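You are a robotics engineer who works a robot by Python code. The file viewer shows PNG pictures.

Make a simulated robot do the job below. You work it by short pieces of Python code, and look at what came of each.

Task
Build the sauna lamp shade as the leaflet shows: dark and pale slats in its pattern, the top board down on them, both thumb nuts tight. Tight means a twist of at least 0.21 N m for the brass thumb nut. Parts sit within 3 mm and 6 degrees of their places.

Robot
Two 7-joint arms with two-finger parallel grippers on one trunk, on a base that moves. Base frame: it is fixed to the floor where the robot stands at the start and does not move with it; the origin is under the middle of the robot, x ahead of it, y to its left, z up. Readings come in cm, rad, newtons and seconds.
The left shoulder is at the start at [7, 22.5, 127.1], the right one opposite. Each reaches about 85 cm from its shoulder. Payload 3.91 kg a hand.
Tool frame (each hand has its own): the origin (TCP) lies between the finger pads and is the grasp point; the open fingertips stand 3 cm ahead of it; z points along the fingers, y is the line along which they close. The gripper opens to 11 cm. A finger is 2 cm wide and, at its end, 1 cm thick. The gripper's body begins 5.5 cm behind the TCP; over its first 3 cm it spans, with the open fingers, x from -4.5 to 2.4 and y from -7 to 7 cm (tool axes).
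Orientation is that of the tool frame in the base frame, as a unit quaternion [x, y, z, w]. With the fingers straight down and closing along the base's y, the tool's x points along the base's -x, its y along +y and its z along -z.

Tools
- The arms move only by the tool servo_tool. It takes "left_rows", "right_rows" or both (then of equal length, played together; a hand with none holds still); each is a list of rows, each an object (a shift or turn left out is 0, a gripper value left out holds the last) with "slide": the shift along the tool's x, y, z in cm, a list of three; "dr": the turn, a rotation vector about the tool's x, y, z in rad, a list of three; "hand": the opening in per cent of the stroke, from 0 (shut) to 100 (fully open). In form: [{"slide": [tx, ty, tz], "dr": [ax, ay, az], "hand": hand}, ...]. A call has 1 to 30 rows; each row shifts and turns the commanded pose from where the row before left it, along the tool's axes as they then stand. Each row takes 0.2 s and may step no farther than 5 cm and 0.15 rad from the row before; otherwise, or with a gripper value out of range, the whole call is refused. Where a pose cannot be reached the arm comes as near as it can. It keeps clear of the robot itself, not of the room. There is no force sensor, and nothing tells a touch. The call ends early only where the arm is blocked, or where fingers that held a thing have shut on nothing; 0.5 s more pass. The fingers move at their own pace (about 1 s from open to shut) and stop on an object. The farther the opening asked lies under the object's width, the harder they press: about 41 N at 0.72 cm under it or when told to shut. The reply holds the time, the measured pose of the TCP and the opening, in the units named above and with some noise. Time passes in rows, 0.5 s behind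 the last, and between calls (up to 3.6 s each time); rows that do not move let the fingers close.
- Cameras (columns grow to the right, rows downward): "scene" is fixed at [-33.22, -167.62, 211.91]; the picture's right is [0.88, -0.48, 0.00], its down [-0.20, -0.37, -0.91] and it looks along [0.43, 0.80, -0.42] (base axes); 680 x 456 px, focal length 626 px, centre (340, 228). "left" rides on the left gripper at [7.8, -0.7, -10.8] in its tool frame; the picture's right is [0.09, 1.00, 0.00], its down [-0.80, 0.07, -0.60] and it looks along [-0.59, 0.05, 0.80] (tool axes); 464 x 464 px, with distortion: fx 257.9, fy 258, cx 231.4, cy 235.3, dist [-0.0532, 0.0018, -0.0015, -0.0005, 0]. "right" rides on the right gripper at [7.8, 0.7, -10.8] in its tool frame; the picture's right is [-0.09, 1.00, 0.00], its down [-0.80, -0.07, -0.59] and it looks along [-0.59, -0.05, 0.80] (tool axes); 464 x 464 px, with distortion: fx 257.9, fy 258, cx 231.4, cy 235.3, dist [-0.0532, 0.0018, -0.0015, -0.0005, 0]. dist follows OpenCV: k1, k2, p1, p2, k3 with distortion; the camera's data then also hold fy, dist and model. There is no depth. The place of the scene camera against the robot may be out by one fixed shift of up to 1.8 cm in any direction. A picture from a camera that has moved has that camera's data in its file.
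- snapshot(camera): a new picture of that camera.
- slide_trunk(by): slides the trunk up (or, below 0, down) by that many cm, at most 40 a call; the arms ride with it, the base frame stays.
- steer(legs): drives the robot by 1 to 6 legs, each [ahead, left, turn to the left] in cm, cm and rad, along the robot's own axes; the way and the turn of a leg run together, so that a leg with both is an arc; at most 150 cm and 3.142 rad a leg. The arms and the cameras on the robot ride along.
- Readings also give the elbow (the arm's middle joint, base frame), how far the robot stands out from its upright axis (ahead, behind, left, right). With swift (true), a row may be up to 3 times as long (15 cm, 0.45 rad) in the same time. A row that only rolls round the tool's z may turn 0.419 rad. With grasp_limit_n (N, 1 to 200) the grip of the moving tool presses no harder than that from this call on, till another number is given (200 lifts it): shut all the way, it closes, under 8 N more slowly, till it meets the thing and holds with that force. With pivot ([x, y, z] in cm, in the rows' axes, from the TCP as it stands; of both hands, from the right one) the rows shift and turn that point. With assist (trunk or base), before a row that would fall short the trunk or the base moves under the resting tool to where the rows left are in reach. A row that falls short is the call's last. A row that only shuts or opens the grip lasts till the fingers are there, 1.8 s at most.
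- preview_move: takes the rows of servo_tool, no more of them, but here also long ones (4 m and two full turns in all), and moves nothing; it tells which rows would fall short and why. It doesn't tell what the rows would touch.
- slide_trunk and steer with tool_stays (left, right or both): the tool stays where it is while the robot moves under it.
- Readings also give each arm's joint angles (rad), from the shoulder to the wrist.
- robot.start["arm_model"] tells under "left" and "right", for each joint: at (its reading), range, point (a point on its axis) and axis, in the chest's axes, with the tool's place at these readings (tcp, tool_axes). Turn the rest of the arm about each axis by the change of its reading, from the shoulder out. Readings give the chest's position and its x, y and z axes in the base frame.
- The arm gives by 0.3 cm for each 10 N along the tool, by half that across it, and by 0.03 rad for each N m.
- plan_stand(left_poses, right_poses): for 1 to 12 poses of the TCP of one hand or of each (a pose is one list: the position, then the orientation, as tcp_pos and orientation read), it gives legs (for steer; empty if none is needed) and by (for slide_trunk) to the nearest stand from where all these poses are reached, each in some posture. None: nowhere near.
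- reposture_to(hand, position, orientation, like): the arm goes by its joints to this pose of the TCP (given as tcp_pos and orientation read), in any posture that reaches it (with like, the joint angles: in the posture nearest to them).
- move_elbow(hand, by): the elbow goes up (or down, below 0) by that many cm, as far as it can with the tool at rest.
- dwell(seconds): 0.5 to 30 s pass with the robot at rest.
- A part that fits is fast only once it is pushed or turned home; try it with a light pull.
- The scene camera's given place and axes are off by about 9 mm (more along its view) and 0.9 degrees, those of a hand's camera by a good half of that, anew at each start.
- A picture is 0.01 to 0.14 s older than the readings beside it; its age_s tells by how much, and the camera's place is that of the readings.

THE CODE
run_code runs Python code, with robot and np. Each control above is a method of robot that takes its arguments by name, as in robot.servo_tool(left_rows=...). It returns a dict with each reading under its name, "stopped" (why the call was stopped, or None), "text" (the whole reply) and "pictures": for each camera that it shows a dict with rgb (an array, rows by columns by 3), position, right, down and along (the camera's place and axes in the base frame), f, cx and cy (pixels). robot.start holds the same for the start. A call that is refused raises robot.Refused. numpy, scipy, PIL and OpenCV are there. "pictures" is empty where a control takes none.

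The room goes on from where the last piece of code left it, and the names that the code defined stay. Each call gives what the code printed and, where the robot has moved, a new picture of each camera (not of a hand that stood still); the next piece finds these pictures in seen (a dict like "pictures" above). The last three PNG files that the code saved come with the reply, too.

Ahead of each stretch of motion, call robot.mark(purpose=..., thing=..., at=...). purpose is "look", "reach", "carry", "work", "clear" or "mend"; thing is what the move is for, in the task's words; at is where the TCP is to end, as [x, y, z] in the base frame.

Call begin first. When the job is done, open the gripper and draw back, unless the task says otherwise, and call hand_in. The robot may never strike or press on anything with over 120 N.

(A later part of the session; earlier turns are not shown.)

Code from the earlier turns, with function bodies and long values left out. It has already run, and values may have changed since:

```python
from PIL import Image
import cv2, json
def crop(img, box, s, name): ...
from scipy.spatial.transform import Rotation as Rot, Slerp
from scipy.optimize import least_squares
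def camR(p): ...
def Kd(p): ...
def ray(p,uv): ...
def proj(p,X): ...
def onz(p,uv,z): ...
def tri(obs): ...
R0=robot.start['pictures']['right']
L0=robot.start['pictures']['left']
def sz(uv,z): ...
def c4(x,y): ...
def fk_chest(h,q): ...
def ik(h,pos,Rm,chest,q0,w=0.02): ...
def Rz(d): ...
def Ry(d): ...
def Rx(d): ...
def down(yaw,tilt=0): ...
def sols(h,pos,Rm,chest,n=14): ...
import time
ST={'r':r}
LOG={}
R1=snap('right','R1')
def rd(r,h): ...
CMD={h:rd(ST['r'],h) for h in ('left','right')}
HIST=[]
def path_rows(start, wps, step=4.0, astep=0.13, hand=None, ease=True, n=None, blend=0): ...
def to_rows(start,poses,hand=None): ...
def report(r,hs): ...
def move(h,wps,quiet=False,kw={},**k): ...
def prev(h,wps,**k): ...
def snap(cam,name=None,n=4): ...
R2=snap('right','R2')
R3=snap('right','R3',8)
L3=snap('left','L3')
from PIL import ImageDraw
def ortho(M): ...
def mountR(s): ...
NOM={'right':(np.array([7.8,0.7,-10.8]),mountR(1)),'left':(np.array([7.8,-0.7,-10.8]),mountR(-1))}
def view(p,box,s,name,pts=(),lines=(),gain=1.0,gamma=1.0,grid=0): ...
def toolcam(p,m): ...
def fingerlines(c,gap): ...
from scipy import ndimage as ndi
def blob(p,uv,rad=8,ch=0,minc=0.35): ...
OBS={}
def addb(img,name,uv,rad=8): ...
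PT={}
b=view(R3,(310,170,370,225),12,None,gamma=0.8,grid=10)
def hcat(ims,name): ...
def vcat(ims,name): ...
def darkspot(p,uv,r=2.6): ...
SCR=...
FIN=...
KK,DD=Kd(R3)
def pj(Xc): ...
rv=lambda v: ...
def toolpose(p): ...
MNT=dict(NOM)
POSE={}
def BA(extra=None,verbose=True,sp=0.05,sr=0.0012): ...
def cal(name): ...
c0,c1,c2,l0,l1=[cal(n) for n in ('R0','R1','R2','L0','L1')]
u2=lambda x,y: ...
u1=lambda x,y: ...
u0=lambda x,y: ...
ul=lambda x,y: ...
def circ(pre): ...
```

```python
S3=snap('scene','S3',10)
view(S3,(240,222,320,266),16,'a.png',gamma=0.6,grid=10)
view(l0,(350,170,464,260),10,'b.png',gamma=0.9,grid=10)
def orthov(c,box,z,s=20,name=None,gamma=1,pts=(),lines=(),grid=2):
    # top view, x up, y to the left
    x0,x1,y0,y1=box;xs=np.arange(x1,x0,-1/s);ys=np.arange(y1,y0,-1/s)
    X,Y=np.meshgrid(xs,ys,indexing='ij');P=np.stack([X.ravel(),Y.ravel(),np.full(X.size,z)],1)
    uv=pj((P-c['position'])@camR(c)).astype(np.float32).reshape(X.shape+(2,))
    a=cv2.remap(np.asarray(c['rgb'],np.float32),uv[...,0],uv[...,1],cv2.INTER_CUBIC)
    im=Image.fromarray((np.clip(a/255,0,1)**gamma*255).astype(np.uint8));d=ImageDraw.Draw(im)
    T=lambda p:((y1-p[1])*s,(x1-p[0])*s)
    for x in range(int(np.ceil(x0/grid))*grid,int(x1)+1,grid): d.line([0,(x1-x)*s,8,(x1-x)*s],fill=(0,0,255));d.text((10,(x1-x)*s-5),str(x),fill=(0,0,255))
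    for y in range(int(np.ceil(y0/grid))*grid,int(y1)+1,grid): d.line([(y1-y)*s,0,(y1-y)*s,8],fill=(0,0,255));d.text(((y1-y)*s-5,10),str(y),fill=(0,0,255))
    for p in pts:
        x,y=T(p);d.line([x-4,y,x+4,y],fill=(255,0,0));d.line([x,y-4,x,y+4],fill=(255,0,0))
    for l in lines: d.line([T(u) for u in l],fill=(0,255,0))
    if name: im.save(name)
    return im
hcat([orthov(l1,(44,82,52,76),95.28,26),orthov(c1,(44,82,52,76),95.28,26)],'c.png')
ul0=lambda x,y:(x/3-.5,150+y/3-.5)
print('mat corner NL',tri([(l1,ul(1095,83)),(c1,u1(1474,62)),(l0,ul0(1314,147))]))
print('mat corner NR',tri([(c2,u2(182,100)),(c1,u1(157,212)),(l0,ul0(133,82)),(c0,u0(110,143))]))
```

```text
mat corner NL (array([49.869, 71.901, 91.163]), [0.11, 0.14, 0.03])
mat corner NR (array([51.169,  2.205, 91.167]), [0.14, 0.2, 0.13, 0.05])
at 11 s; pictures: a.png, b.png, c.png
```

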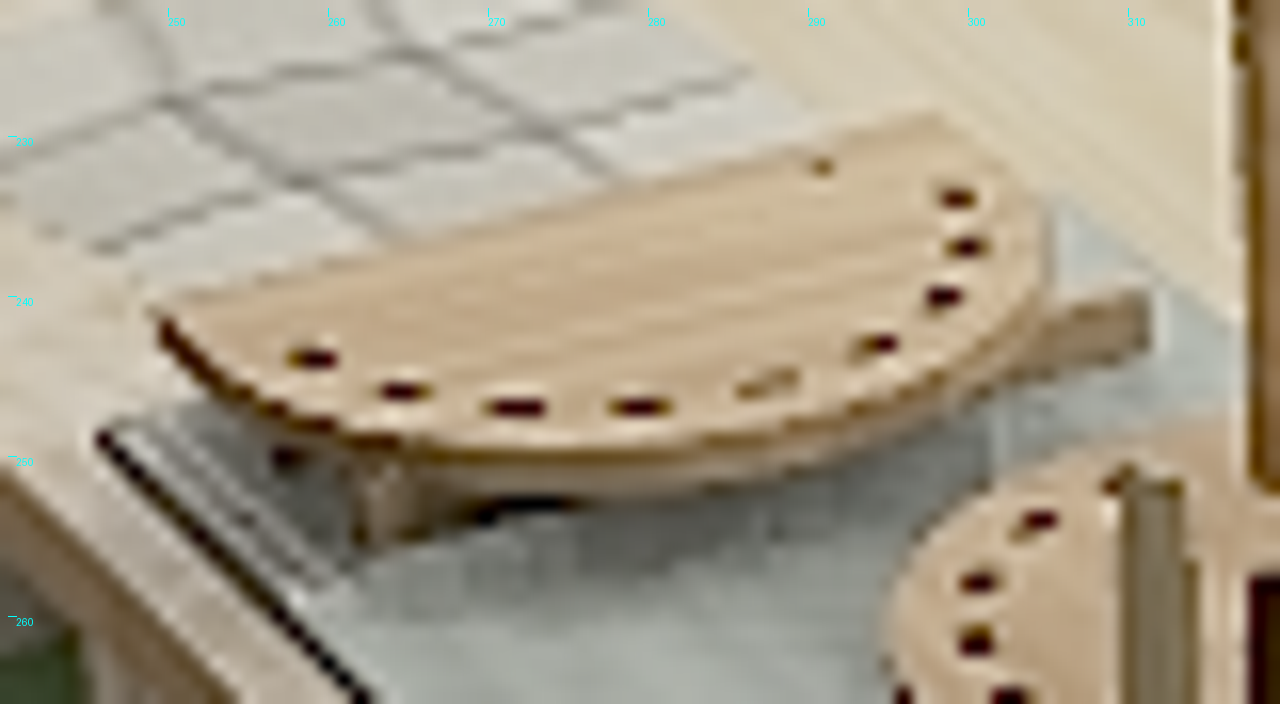

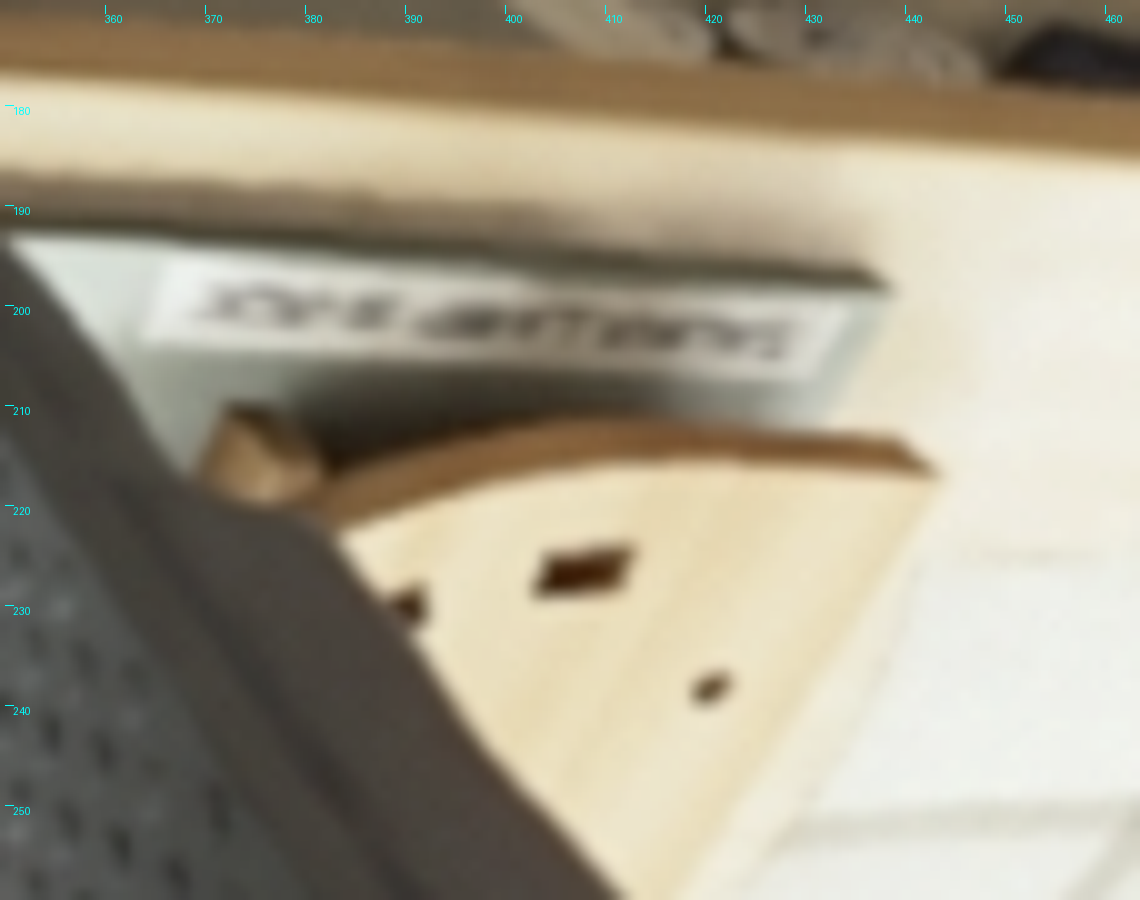

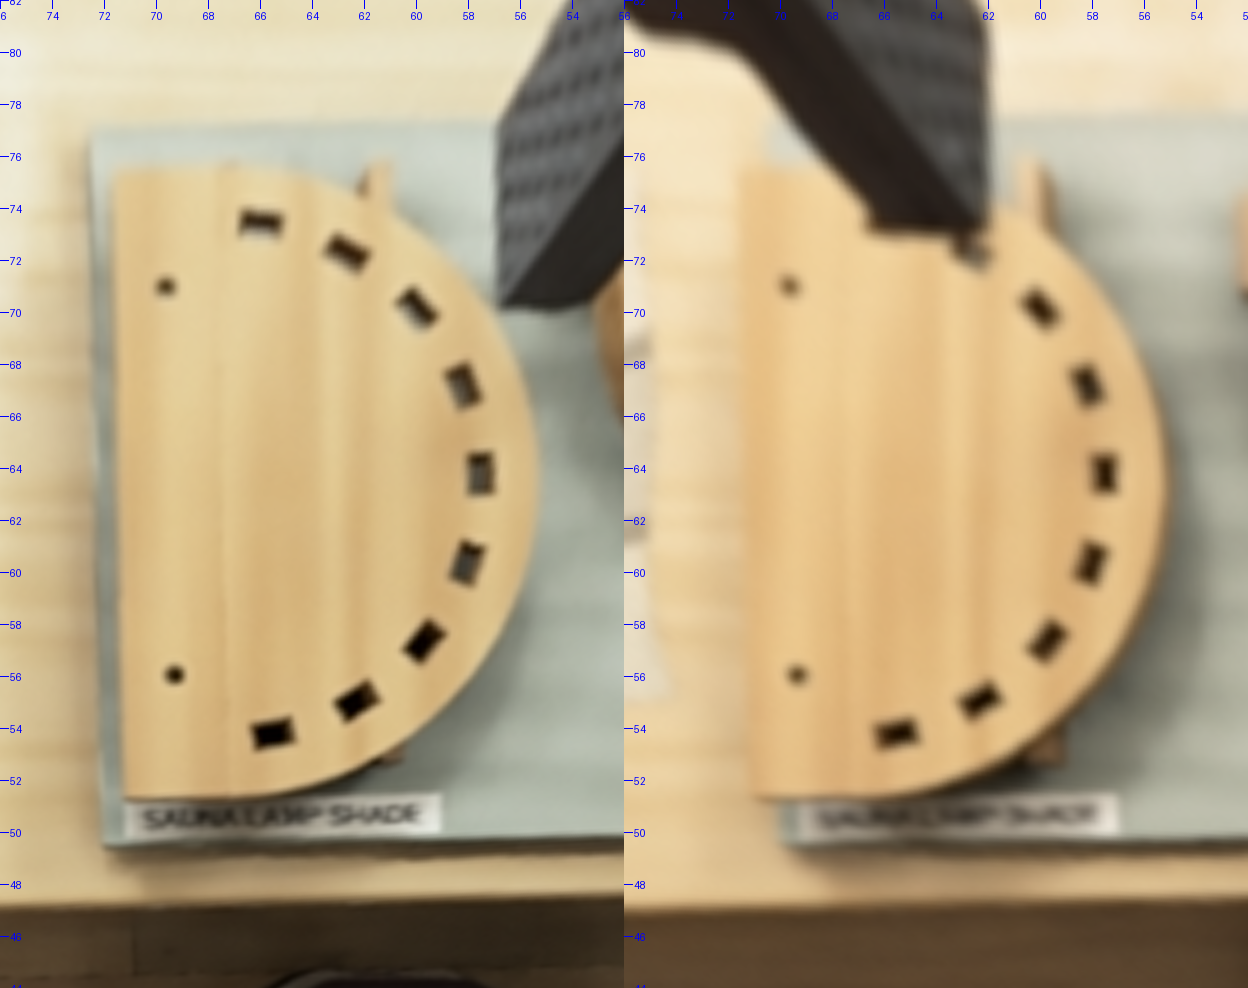

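```python
robot.mark(purpose='reach',thing='dark slat',at=[73.3,7.1,109])
move('right',[([73.3,7.1,117.5],down(91.1,0))],hand=35)
R4=snap('right','R4',6)
c4_=cal('R4')
view(c4_,(0,0,464,300),3,'a.png',pts=proj(c4_,[PT[n] for n in PT if n[0] in 'BN']),gamma=0.8,grid=20)
```

```text
right tcp [ 73.08   6.94 117.54] err [-0.22 -0.16  0.04] rot err [ 0.24 -0.08 -0.29] gap 3.85 q [2.037, 0.7, -2.278, 1.285, -1.286, 0.445, 0.506]
 t 15.4 chest [16.2, 41.29, 140.12] stopped None
at 15 s; pictures: scene, right, a.png
```

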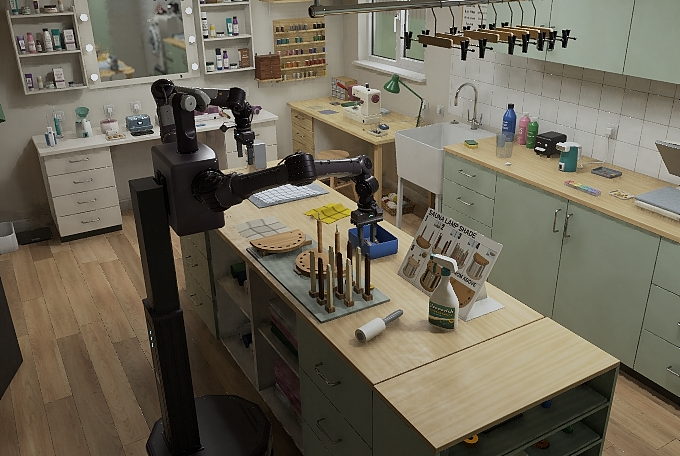

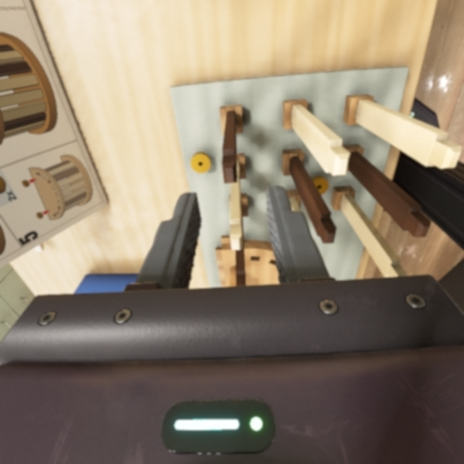

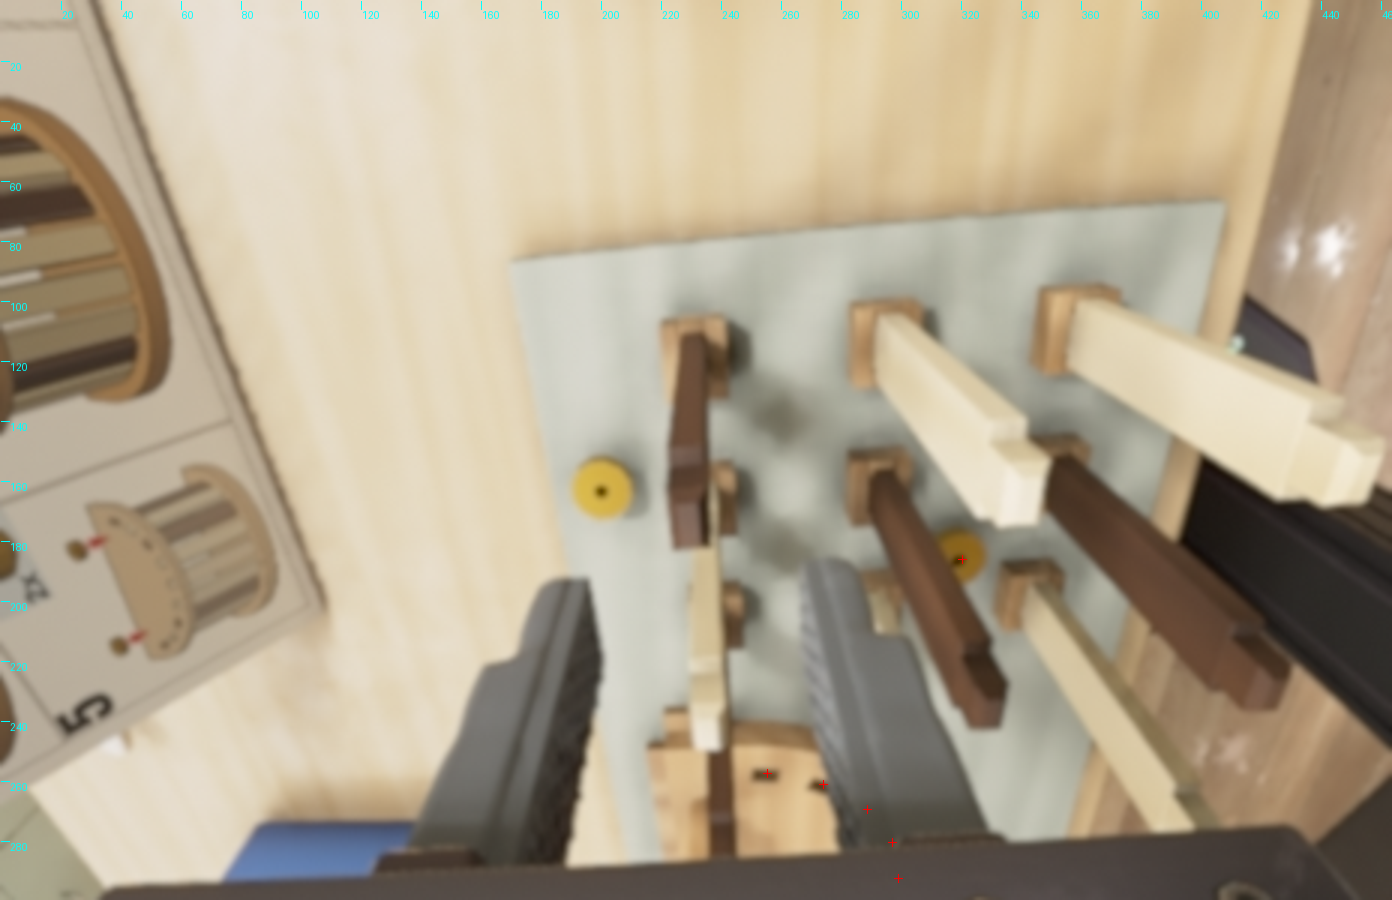

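```python
addb('R4','B0',(254.7,257.6),7)
OBS[('R4','N0')]=darkspot(R4,(319,186.3),1.8);OBS[('R4','N1')]=darkspot(R4,(200,163.3),1.8);OBS[('R2','N1')]=darkspot(R2,(163,214),1.6);OBS[('R0','N1')]=darkspot(R0,u0(335,648),1.4)
s=BA();circ('B');circ('T');print(PT['N0'],PT['N1'])
# boxes: (centre, R, half sizes)
def box_edges(b,sp=0.35,margin=0.15):
    c,R,h=b;P=[];D=[];I=[]
    for ax in range(3):
        o=[k for k in range(3) if k!=ax];n=max(2,int(2*h[ax]/sp))
        ts=np.linspace(-1,1,n)*max(h[ax]-margin,h[ax]*.3)/h[ax]
        for s1 in(-1,1):
            for s2 in(-1,1):
                for t in ts:
                    u=np.zeros(3);u[ax]=t;u[o[0]]=s1;u[o[1]]=s2;P.append(u);D.append(np.eye(3)[ax])
    return np.array(P),np.array(D)
def hidden(o,X,boxes,grow=-0.02):
    hid=np.zeros(len(X),bool)
    for c,R,h in boxes:
        a=(o-c)@R;d=(X-o)@R;d=np.where(np.abs(d)<1e-9,1e-9,d);hh=np.array(h)+grow
        t1=(-hh-a)/d;t2=(hh-a)/d;tn=np.minimum(t1,t2).max(1);tf=np.maximum(t1,t2).min(1)
        hid|=(tn<tf)&(tn<1)&(tf>0)
    return hid
def grip_boxes(P,R,gap):
    B=[(P+R@np.array([-1,0,-8.]),R,np.array([3.5,7.5,2.6]))]
    for s in(-1,1):
        B.append((P+R@np.array([0,s*(gap/2+0.55),-1.5]),R,np.array([1.1,.6,4.1])))
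        B.append((P+R@np.array([0,s*(gap/2+0.85),-3]),R,np.array([1.3,.9,2.9])))
    return B
def edge_search(img,uv,nrm,rng=3.0,ming=3.0):
    ts=np.arange(-rng-1,rng+1.01,0.25);tan=np.stack([-nrm[:,1],nrm[:,0]],1);pr=0
    for k in(-1,0,1):
        Q=uv[:,None]+ts[None,:,None]*nrm[:,None]+k*tan[:,None]
        pr=pr+np.stack([ndi.map_coordinates(img[...,c],[Q[...,1],Q[...,0]],order=1,mode='nearest') for c in range(3)],-1)/3
    g=np.linalg.norm(ndi.gaussian_filter1d(pr,2.0,axis=1,order=1),axis=2)*4
    gi=g[:,3:-3];ti=ts[3:-3]
    pk=(gi[:,1:-1]>=gi[:,:-2])&(gi[:,1:-1]>gi[:,2:]);sc=np.where(pk,gi[:,1:-1]*np.exp(-0.5*(ti[1:-1]/rng)**2*2),0)
    j=sc.argmax(1)+1;ii=np.arange(len(uv));a,b,c=gi[ii,j-1],gi[ii,j],gi[ii,j+1]
    t=ti[j]+0.25*0.5*(a-c)/np.minimum(a-2*b+c,-1e-9)
    return t,(sc.max(1)>0)&(b>ming),b
def cproj(c,X): return pj((np.atleast_2d(X)-c['position'])@camR(c))
def fit_edges(model,x0,cams,occl=lambda c:[],prior=None,rngs=(4,2.5,1.5,1.5),sil=False,sp=0.35,ming=6,keep=None):
    x=np.array(x0,float);x0=x.copy()
    for rg in rngs:
        B=model(x);data=[]
        for c in cams:
            oc=occl(c);img=np.asarray(c['rgb'],float)
            for bi,b in enumerate(B):
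                U,D=box_edges(b,sp);X=b[0]+(U*b[2])@b[1].T
                ok=~hidden(c['position'],X,B)&~hidden(c['position'],X,oc,0.1)&(((X-c['position'])@c['along'])>2)
                for bj,b2 in enumerate(B):
                    if bj!=bi: ok&=~(np.abs((X-b2[0])@b2[1])<b2[2]+0.03).all(1)
                if sil:
                    v=(c['position']-X)@b[1];ok&=(((v*U>0)&(D==0)).sum(1)==1)
                if keep: ok&=keep(c,X)
                if not ok.any(): continue
                U,D,X=U[ok],D[ok],X[ok];uv=cproj(c,X);d=cproj(c,X+0.05*D@b[1].T)-uv;d/=np.linalg.norm(d,axis=1,keepdims=True);n=np.stack([-d[:,1],d[:,0]],1)
                t,ok,g=edge_search(img,uv,n,rg,ming);ok&=(uv>4).all(1)&(uv<459).all(1)
                if ok.any(): data.append((c,bi,U[ok],(uv+t[:,None]*n)[ok],n[ok],np.minimum(g[ok]/20,1)))
        def f(x):
            B=model(x);r=[((cproj(c,B[bi][0]+(U*B[bi][2])@B[bi][1].T)-q)*n).sum(1)*w/0.4 for c,bi,U,q,n,w in data]
            if prior is not None: r.append((x-x0)/prior)
            return np.concatenate(r)
        s=least_squares(f,x,loss='cauchy',f_scale=max(1.0,rg*0.8),x_scale='jac',max_nfev=15);x=s.x
    s.sd=np.sqrt(np.diag(np.linalg.pinv(s.jac.T@s.jac)));s.data=data
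    return s
def wire(c,B,oc=[]):
    pts=[]
    for b in B:
        U,D=box_edges(b,0.12,0.0);X=b[0]+(U*b[2])@b[1].T;ok=~hidden(c['position'],X,list(B)+list(oc))&(((X-c['position'])@c['along'])>2)
        if ok.any(): pts+= [[u,u+0.01] for u in cproj(c,X[ok])]
    return pts
# slat frame: origin at the top, x thickness, y width, z up
def slat(top,R,d,foot=False):
    th,w,wt,ht,L=d[:5]
    B=[(top+R@[0,0,-ht/2],R,np.array([th/2,wt/2,ht/2])),(top+R@[0,0,-ht-L/2],R,np.array([th/2,w/2,L/2]))]
    if foot: B.append((top+R@[0,0,-ht-L-d[5]/2],R,np.array([th/2,wt/2,d[5]/2])))
    return B
SN=[r+str(k) for r in 'ABC' for k in range(3)]
G0={n:np.array([57.3,6.6,0])+Rz(1.09)@[8*'ABC'.index(n[0]),6.4*int(n[1]),0] for n in SN}
def m_all(x):
    B=[]
    for j,n in enumerate(SN):
        p=x[6+5*j:11+5*j];B+=slat(np.array([p[0],p[1],x[5]]),rv([p[2],p[3],0])@Rz(1.09+p[4]),x[:5])
    return B
x0=np.r_[0.85,2.4,1.5,1.2,15,110.3,np.concatenate([[*G0[n][:2],0,0,0] for n in SN])]
pr=np.r_[.2,.3,.3,.3,.3,.5,np.tile([.3,.3,.01,.01,1],9)]
for n in ('R0','R1','L0','L1'): LOG[n]['gap']=11
cs=[cal(n) for n in('R2','R4','R1')]
own=lambda c:grip_boxes(*c['tool'],c['gap'])
t=time.time();sf=fit_edges(m_all,x0,cs,own,pr,sp=0.5);print(time.time()-t)
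print(sf.x[:6],sf.sd[:6]);print(sf.x[6:].reshape(9,5))
view(cs[1],(210,85,464,270),5.5,'a.png',lines=wire(cs[1],m_all(sf.x)),gamma=.8)
```

```text
{'L0': 0.3, 'L1': 0.21, 'L2': 0.23, 'L3': 0.2, 'R0': 0.37, 'R1': 0.3, 'R2': 0.32, 'R4': 0.47, 'fright': 0.68, 'sright': 0.24, 'fleft': 0.38, 'sleft': 0.46, 'pm': 1.07, 'pg': 0.43, 'pp': 0.43, 'zB': 0.22, 'zT': 0.13}
right [-0.414 -0.017  0.033] [ 0.448  0.38  -0.225] sd [0.088 0.019 0.206] [0.051 0.108 0.056]
left [-0.455 -0.276 -0.001] [-0.07  -0.635  0.48 ] sd [0.088 0.025 0.206] [0.057 0.116 0.06 ]
g [ 0.958 11.142  2.487  2.253  2.545 -6.817  4.641 -6.814]
pt sd [0.068 0.043 0.22 ]
B [72.288 39.513  9.981] [181.129  19.99 ] z 94.279 res 0.033
T [63.554 67.518  9.969] [271.233  19.966] z 95.363 res 0.028
[60.933 17.072 93.262] [78.122 12.461 93.175]
3.6773018836975098
[  0.923   2.55    1.599   1.718  15.02  110.54 ] [0.005 0.009 0.017 0.033 0.051 0.018]
[[ 57.222   6.66   -0.001   0.002   0.296]
 [ 57.082  13.019   0.001   0.001   1.78 ]
 [ 56.985  19.411   0.001   0.004   0.104]
 [ 65.305   6.797  -0.001  -0.     -0.058]
 [ 65.032  13.406  -0.014  -0.007   2.212]
 [ 65.053  19.596  -0.002  -0.001   2.057]
 [ 73.328   6.932   0.022  -0.001  -0.559]
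 [ 73.254  13.285   0.006   0.006  -2.208]
 [ 73.408  19.687  -0.011  -0.017 -18.645]]
at 15 s; pictures: a.png
```

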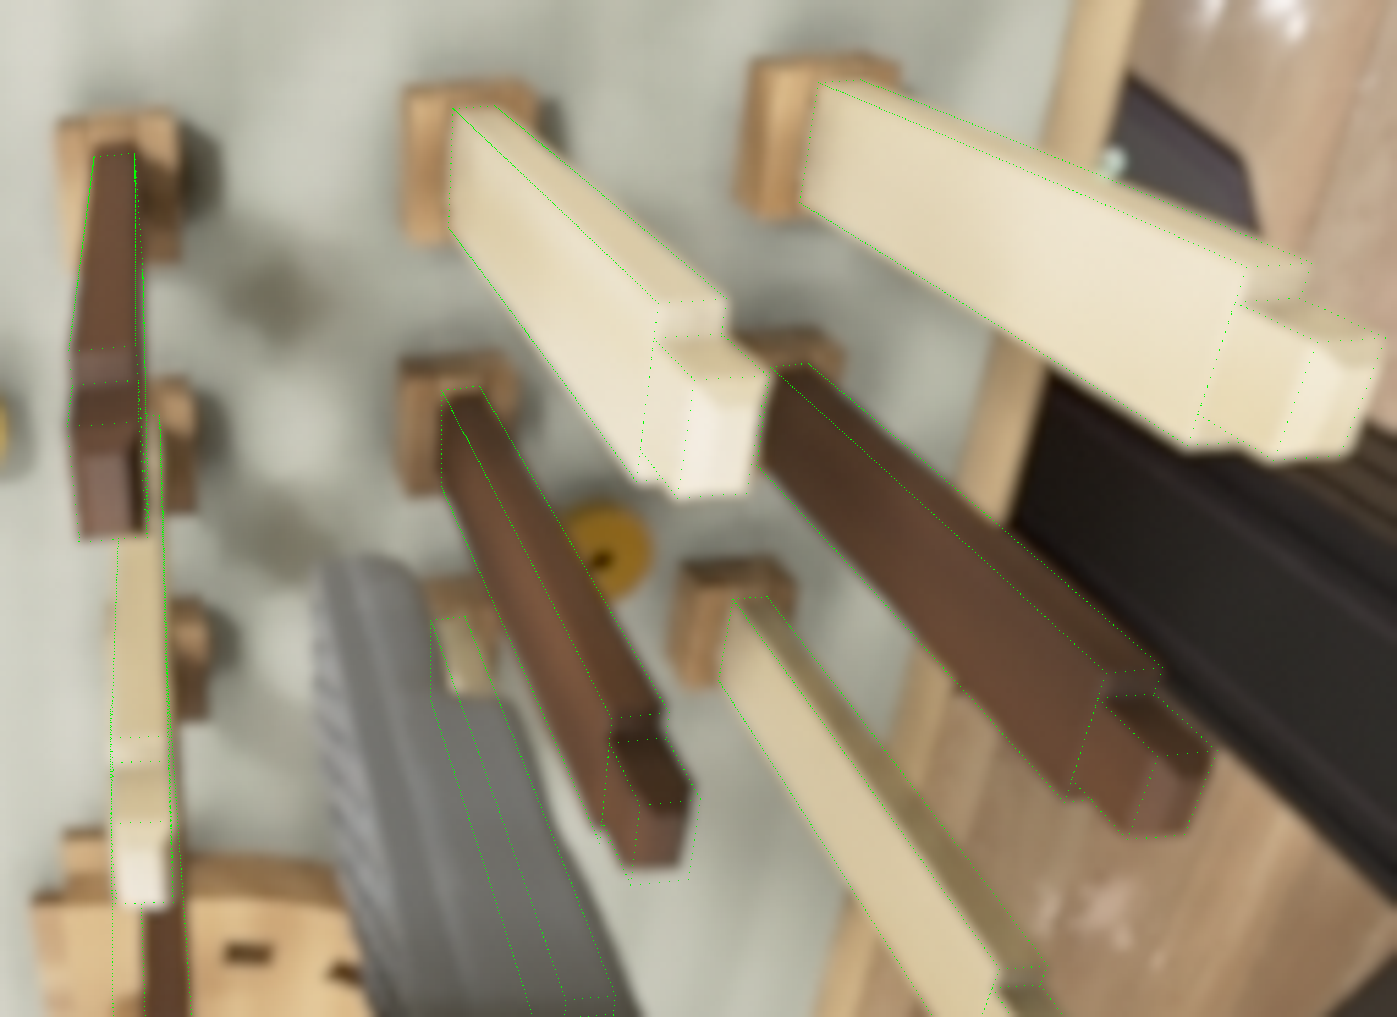

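```python
def grid_pos(x,n): return np.array([x[6],x[7],x[5]])+Rz(x[8])@[x[9]*'ABC'.index(n[0]),x[10]*int(n[1]),0]
def m_grid(x): return sum([slat(grid_pos(x,n),Rz(x[8]),x[:5]) for n in SN],[])
sg=fit_edges(m_grid,[0.9,2.55,1.6,1.5,15,110.5,57.22,6.65,1.13,8.04,6.4],cs,own,np.array([.2,.3,.3,.3,.3,.5,.3,.3,.3,.1,.1]),rngs=(2,1.5,1.5,1.2),sp=0.4)
print(sg.x,sg.sd)
SL={n:grid_pos(sg.x,n) for n in SN};print(SL)
hcat([view(cs[1],(310,125,360,185),14,None,lines=wire(cs[1],m_grid(sg.x)),gamma=2.5),view(cs[1],(212,95,250,190),10,None,lines=wire(cs[1],m_grid(sg.x)),gamma=.8)],'a.png')
hcat([view(cs[1],(310,125,360,185),14,None,gamma=3),view(cs[1],(390,190,440,250),14,None,gamma=.8,gain=1.6)],'c.png')
def rect(c,a,t,w,z):
    R=Rz(a);return np.array([np.r_[c[:2],z]+R@[s1*t/2,s2*w/2,0] for s1,s2 in((1,1),(1,-1),(-1,-1),(-1,1),(1,1))])
hcat([orthov(cal('R2'),(60,73,28,43),94.28,50,lines=[rect(PT['B%d'%i],181.1-20*(i-4),.9,1.6,0) for i in range(9)]),orthov(cal('L1'),(51,64,56,71),95.36,50,lines=[rect(PT['T%d'%i],271.2-20*(i-4),.9,1.6,0) for i in range(9)])],'b.png')
```

```text
[  0.905   2.523   1.527   1.768  15.025 110.563  57.214   6.635   1.331   8.063   6.408] [0.004 0.007 0.017 0.035 0.05  0.02  0.004 0.006 0.023 0.003 0.004]
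{'A0': array([ 57.214,   6.635, 110.563]), 'A1': array([ 57.066,  13.042, 110.563]), 'A2': array([ 56.917,  19.448, 110.563]), 'B0': array([ 65.275,   6.822, 110.563]), 'B1': array([ 65.126,  13.229, 110.563]), 'B2': array([ 64.978,  19.636, 110.563]), 'C0': array([ 73.336,   7.01 , 110.563]), 'C1': array([ 73.187,  13.416, 110.563]), 'C2': array([ 73.038,  19.823, 110.563])}
at 15 s; pictures: a.png, c.png, b.png
```

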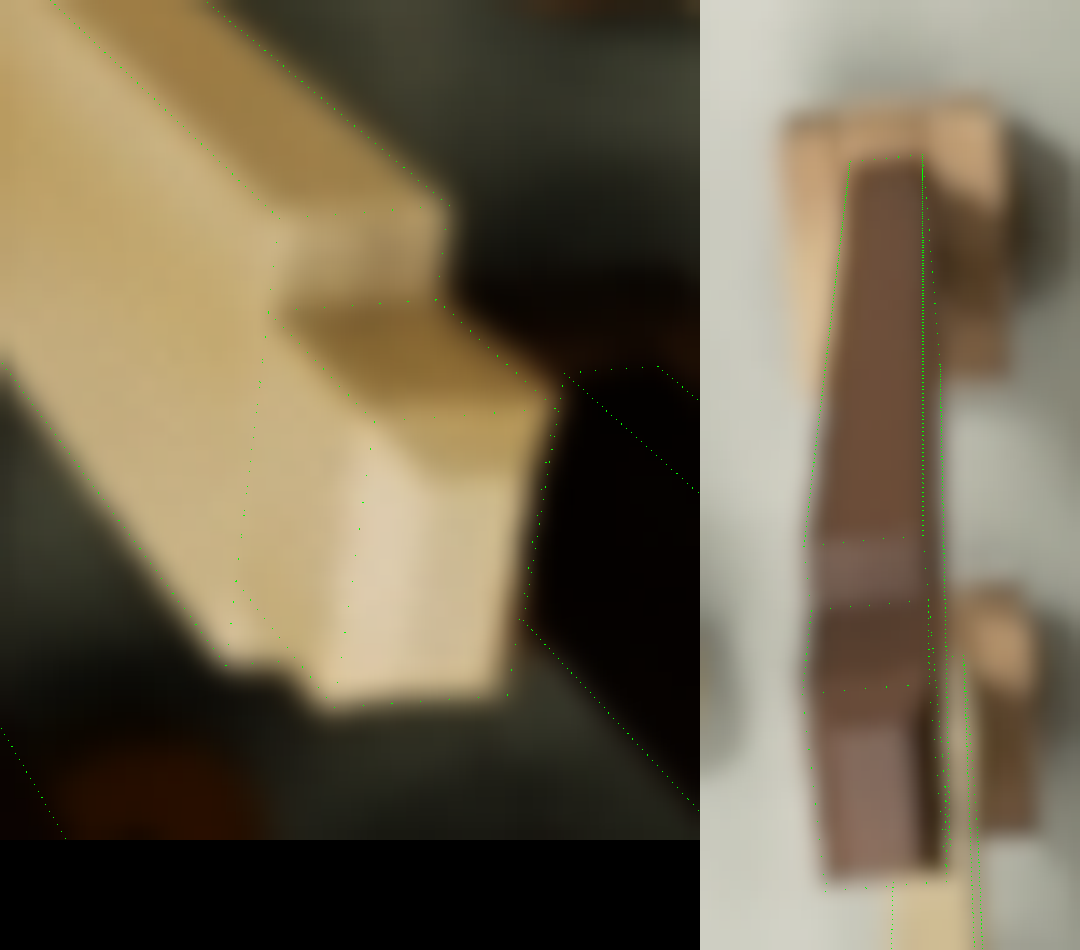

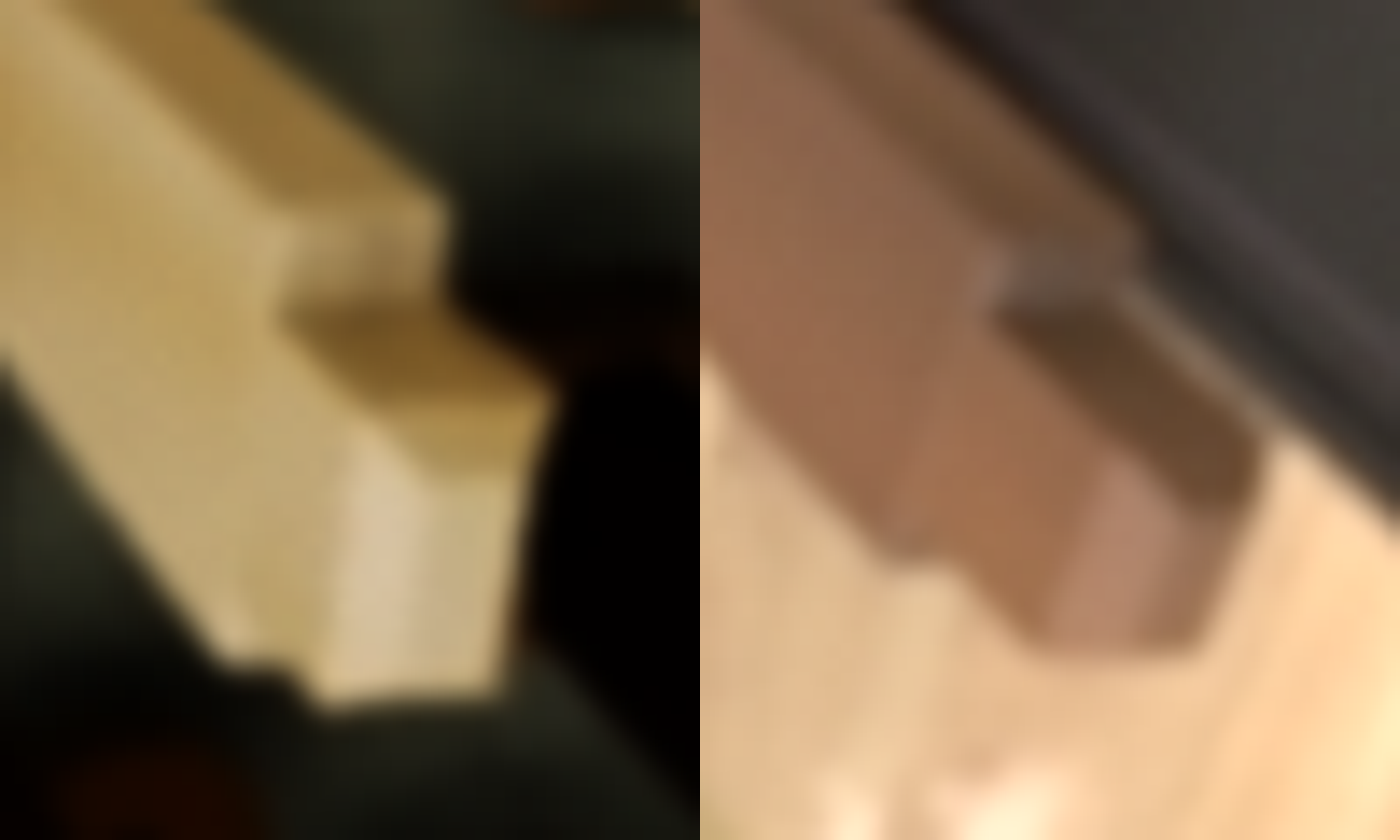

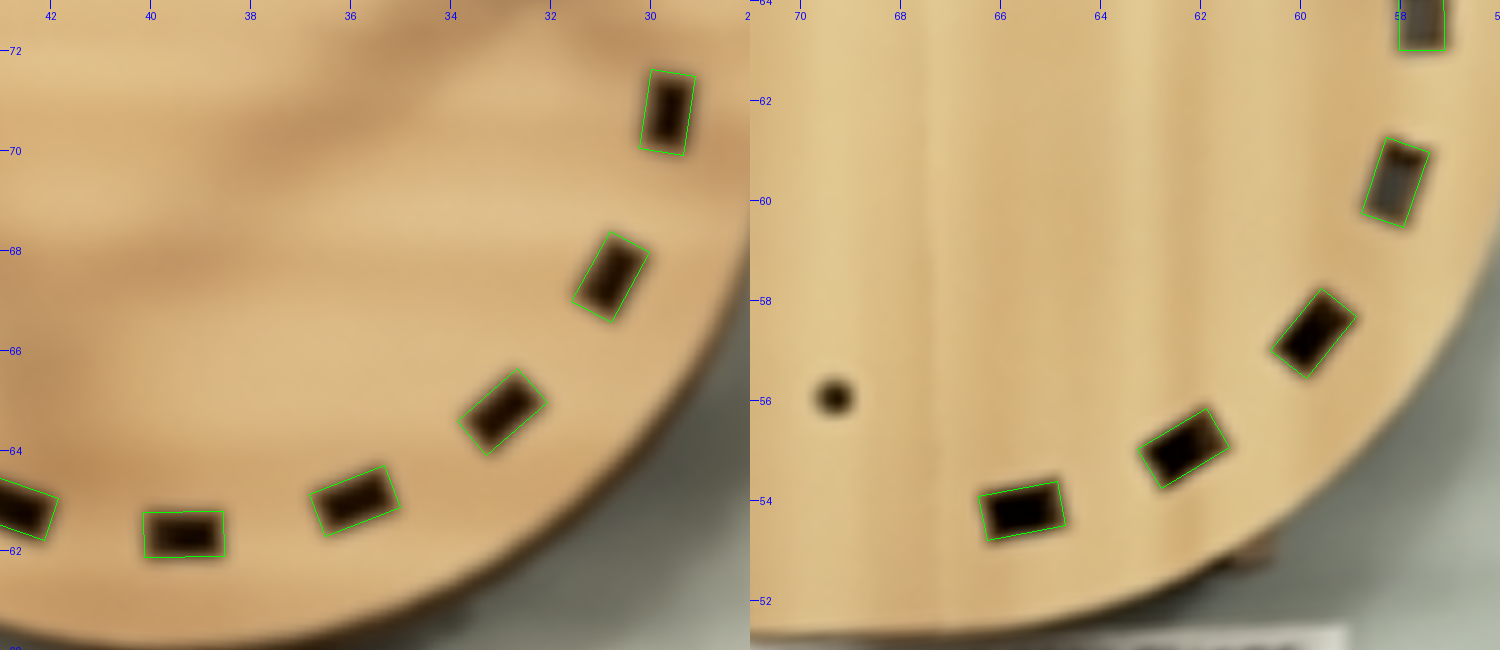

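```python
def lin(c):
    q=dict(c);q['rgb']=255*(np.asarray(c['rgb'],float)/255)**2.2;return q
sg=fit_edges(m_grid,[0.9,2.55,1.6,1.4,15,110.4,57.22,6.65,1.13,8.04,6.4],[lin(c) for c in cs],own,np.array([.2,.3,.3,.3,.3,.5,.3,.3,.3,.1,.1]),rngs=(2,1.5,1.5,1.2),sp=0.4,ming=3)
print(sg.x)
SL={n:grid_pos(sg.x,n) for n in SN}
print(POSE['R4'][0]-CMD['right'][0],np.degrees(Rot.from_matrix(POSE['R4'][1]@CMD['right'][1].T).as_rotvec()))
CMD['right']=POSE['R4']
YAW=91.2;ZG=108.8
move('right',[(np.r_[SL['C0'][:2],ZG],down(YAW))],step=3)
R5=snap('right','R5');c5=cal('R5');print(c5['tool'][0]-CMD['right'][0],np.degrees(Rot.from_matrix(c5['tool'][1]@CMD['right'][1].T).as_rotvec()))
view(c5,(120,100,400,300),4.5,'a.png',lines=wire(c5,m_grid(sg.x)),gamma=.8)
```

```text
[  0.929   2.562   1.611   1.697  14.908 110.462  57.205   6.663   1.183   8.071   6.384]
[-0.223 -0.076  0.064] [ 0.096  0.033 -0.169]
right tcp [ 73.5    6.96 108.8 ] err [ 0.156 -0.036  0.   ] rot err [-0.16 -0.16  0.26] gap 3.85 q [1.82, 0.705, -2.21, 1.229, -1.173, 0.328, 0.506]
 t 17.3 chest [16.25, 41.29, 140.08] stopped None
[0.102 0.115 0.075] [-0.135 -0.256  0.286]
at 17 s; pictures: scene, right, a.png
```

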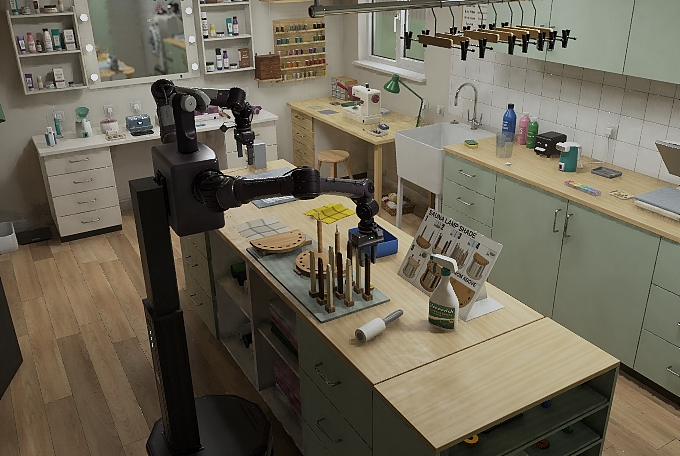

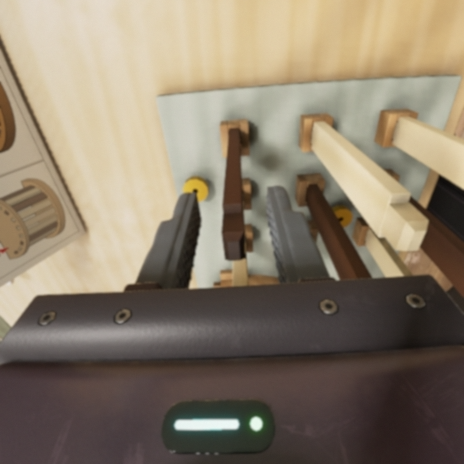

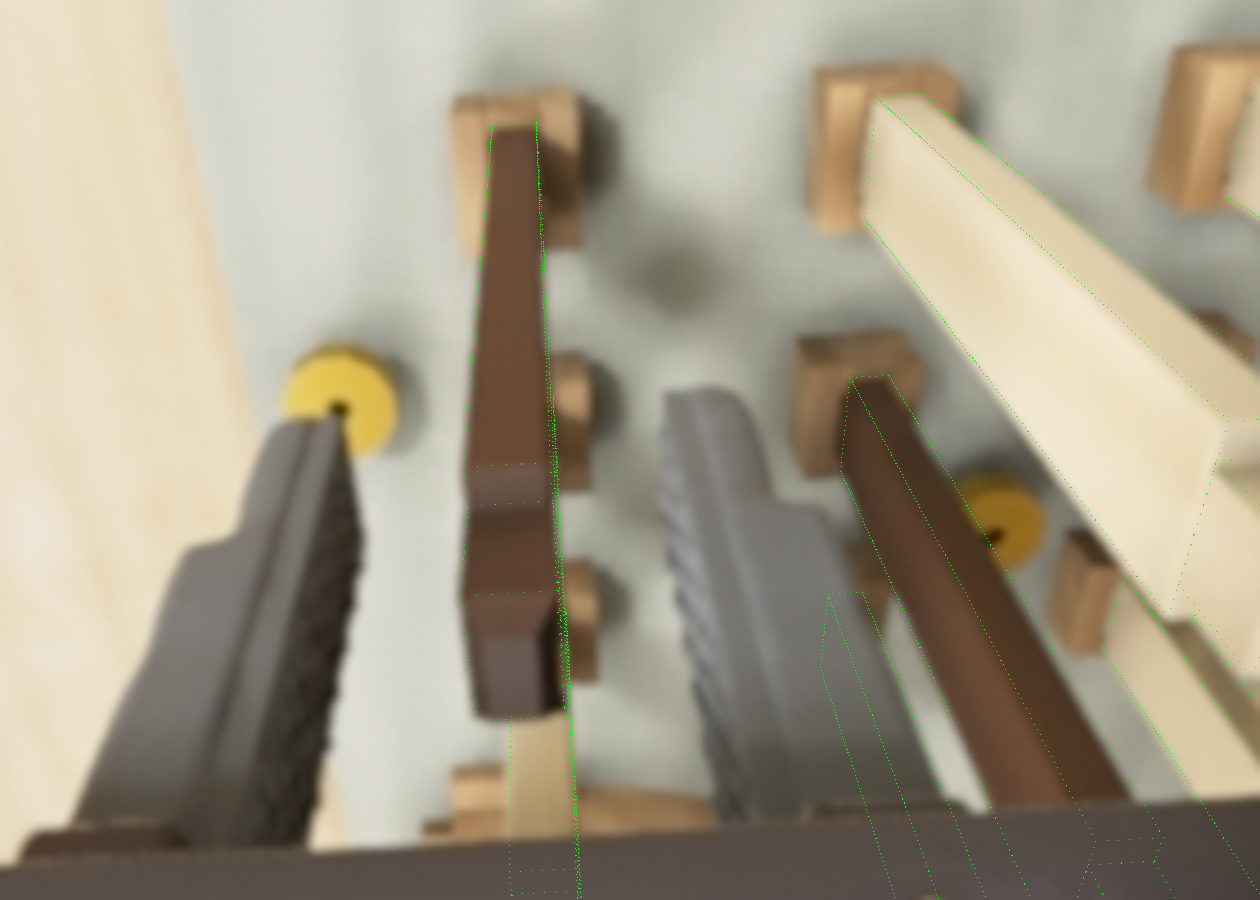

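```python
def grip(h,val,**kw):
    r=robot.servo_tool(**{h+'_rows':[{'hand':float(val)}]},**kw);ST['r']=r;HIST.append((h,CMD[h],{a:b for a,b in r.items() if a!='pictures'}));report(r,[h]);return r
grip('right',0)
R6=snap('right','R6')
robot.mark(purpose='carry',thing='dark slat',at=[70.4,49.3,108.8])
move('right',[(np.r_[SL['C0'][:2],ZG+4.5],down(YAW))],step=2)
R7=snap('right','R7');S7=snap('scene','S7',6)
hcat([view(cal('R6'),(190,100,280,300),5,None,gamma=.8,grid=10),view(cal('R7'),(190,100,280,300),5,None,gamma=.8,grid=10),view(S7,(345,235,390,310),13,None,gamma=.8)],'a.png')
```

```text
right tcp [ 73.51   6.94 108.86] err [ 0.166 -0.056  0.06 ] rot err [-0.24 -0.08  0.26] gap 0.92 q [1.82, 0.703, -2.21, 1.229, -1.176, 0.33, 0.506]
 t 18.3 chest [16.23, 41.29, 140.09] stopped None
right tcp [ 73.43   7.01 113.18] err [ 0.086  0.014 -0.12 ] rot err [-0.08 -0.08  0.34] gap 0.89 q [1.904, 0.716, -2.19, 1.246, -1.265, 0.356, 0.483]
 t 19.6 chest [16.26, 41.3, 140.08] stopped None
at 20 s; pictures: scene, right, a.png
```

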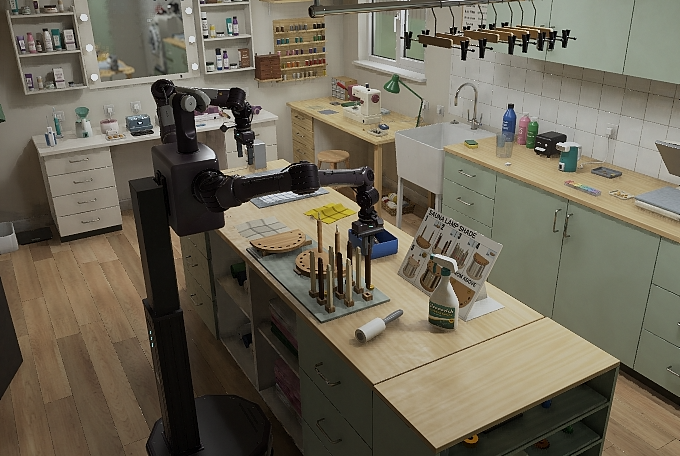

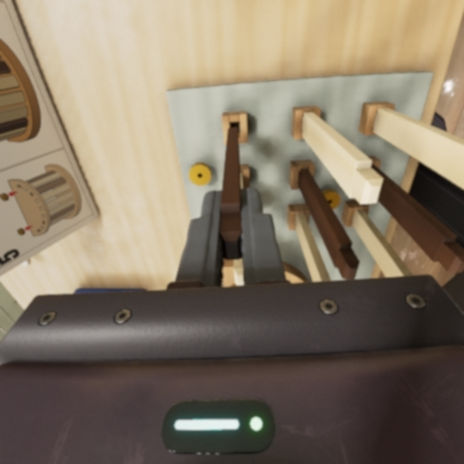

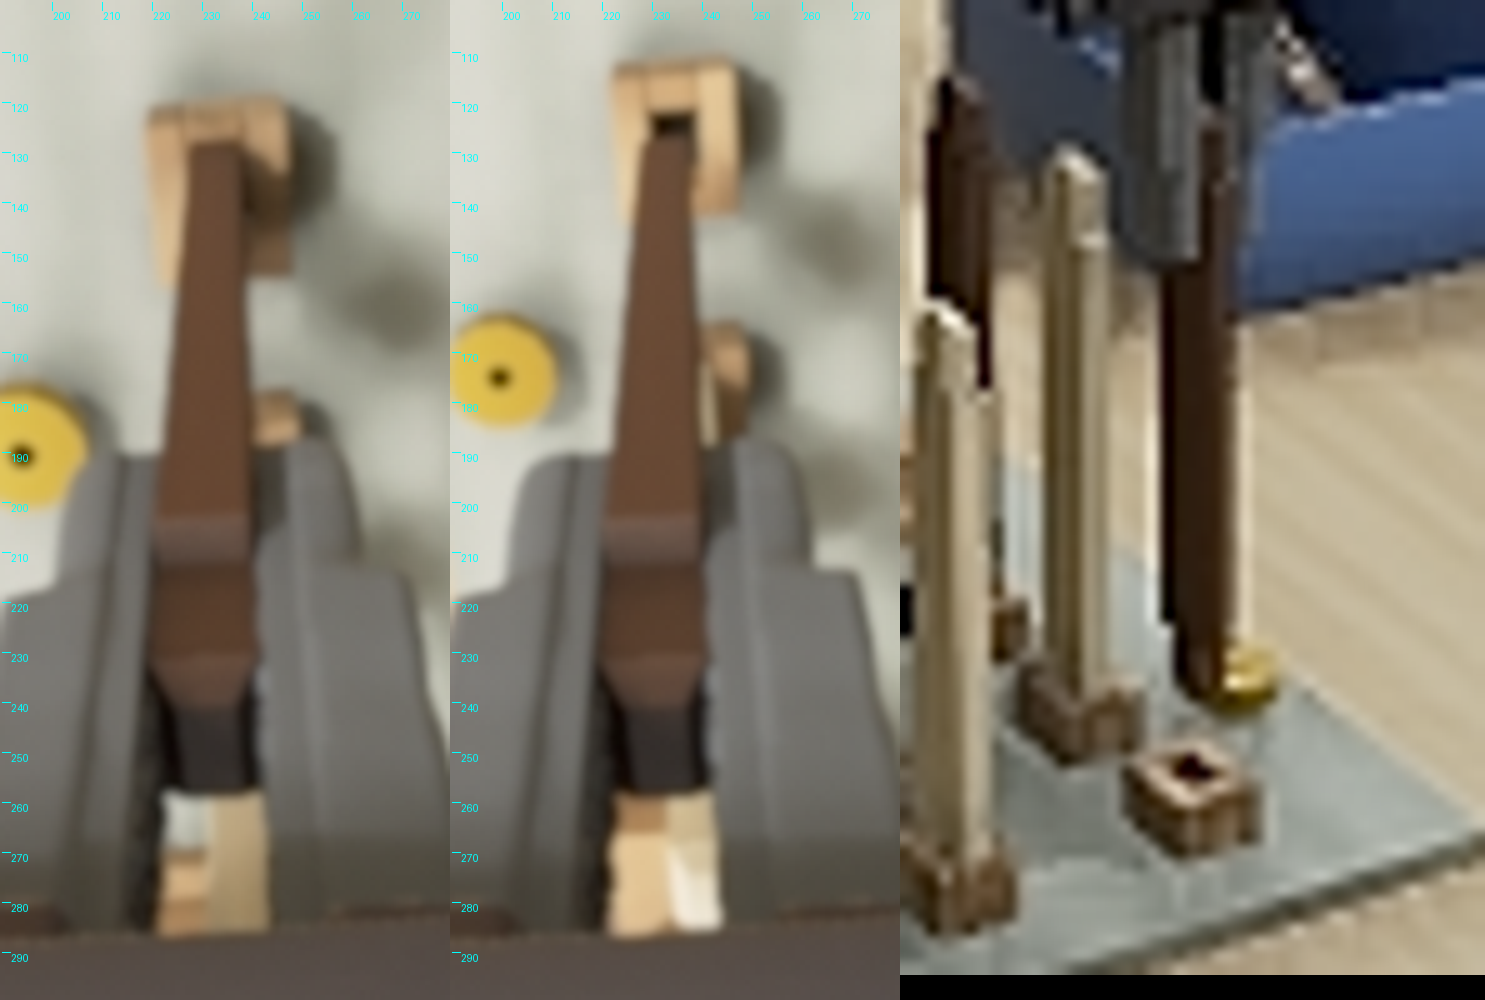

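```python
SD=np.array([0.91,2.56,1.6,1.7,15.0])
RTS=np.array([[0,1,0],[1,0,0],[0,0,-1.]])  # slat axes in the tool frame
def m_hand(x): return slat(np.array([x[0],x[1],x[2]]),rv([x[3],x[4],0])@RTS,SD)
def inhand(name,z0=-1.6):
    c=toolcam(lin(LOG[name]),MNT['right'])
    s=fit_edges(m_hand,[0,0,z0,0,0],[c],lambda c:[],np.array([.2,.05,.08,.005,.01]),rngs=(3,2,1.5),sp=0.25,ming=1.5)
    x=s.x;foot=x[:3]+rv([x[3],x[4],0])@[0,0,SD[3]+SD[4]]
    print(name,'in hand',x[:3],np.degrees(x[3:]),'shoulder',foot);return x,foot,c
for n in('R6','R7'): x,foot,c=inhand(n)
P,R=cal('R6')['tool'];print('holder in tool',R.T@(np.r_[SL['C0'][:2],93.8]-P))
def byaw(i): return 91.13-20*(i-4)
ZC=113.6
move('right',[([69.3,8.5,ZC],down(YAW)),([69.1,24,ZC],down(70)),(np.r_[PT['B8'][:2],ZC-0.6],down(byaw(8)))],blend=0.6,step=3.5)
R8=snap('right','R8');L8=snap('left','L8');c8=cal('R8')
view(c8,(60,40,400,260),4,'a.png',pts=proj(c8,[PT[n] for n in PT if n[0] in 'BT']),gamma=0.9,grid=20)
```

```text
R6 in hand [ 0.481  0.017 -1.994] [-0.196 -1.1  ] shoulder [ 0.161  0.074 14.703]
R7 in hand [ 0.266 -0.007 -1.78 ] [-0.525  1.238] shoulder [ 0.627  0.146 14.915]
holder in tool [ 0.064  0.109 15.114]
right tcp [ 70.24  49.44 113.2 ] err [-0.148  0.119  0.2  ] rot err [ 0.38 -0.31  0.12] gap 0.89 q [1.763, -0.22, -1.984, 0.909, -1.306, 0.421, 2.524]
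 t 23.6 chest [16.26, 41.67, 140.01] stopped None
at 24 s; pictures: scene, right, a.png
```

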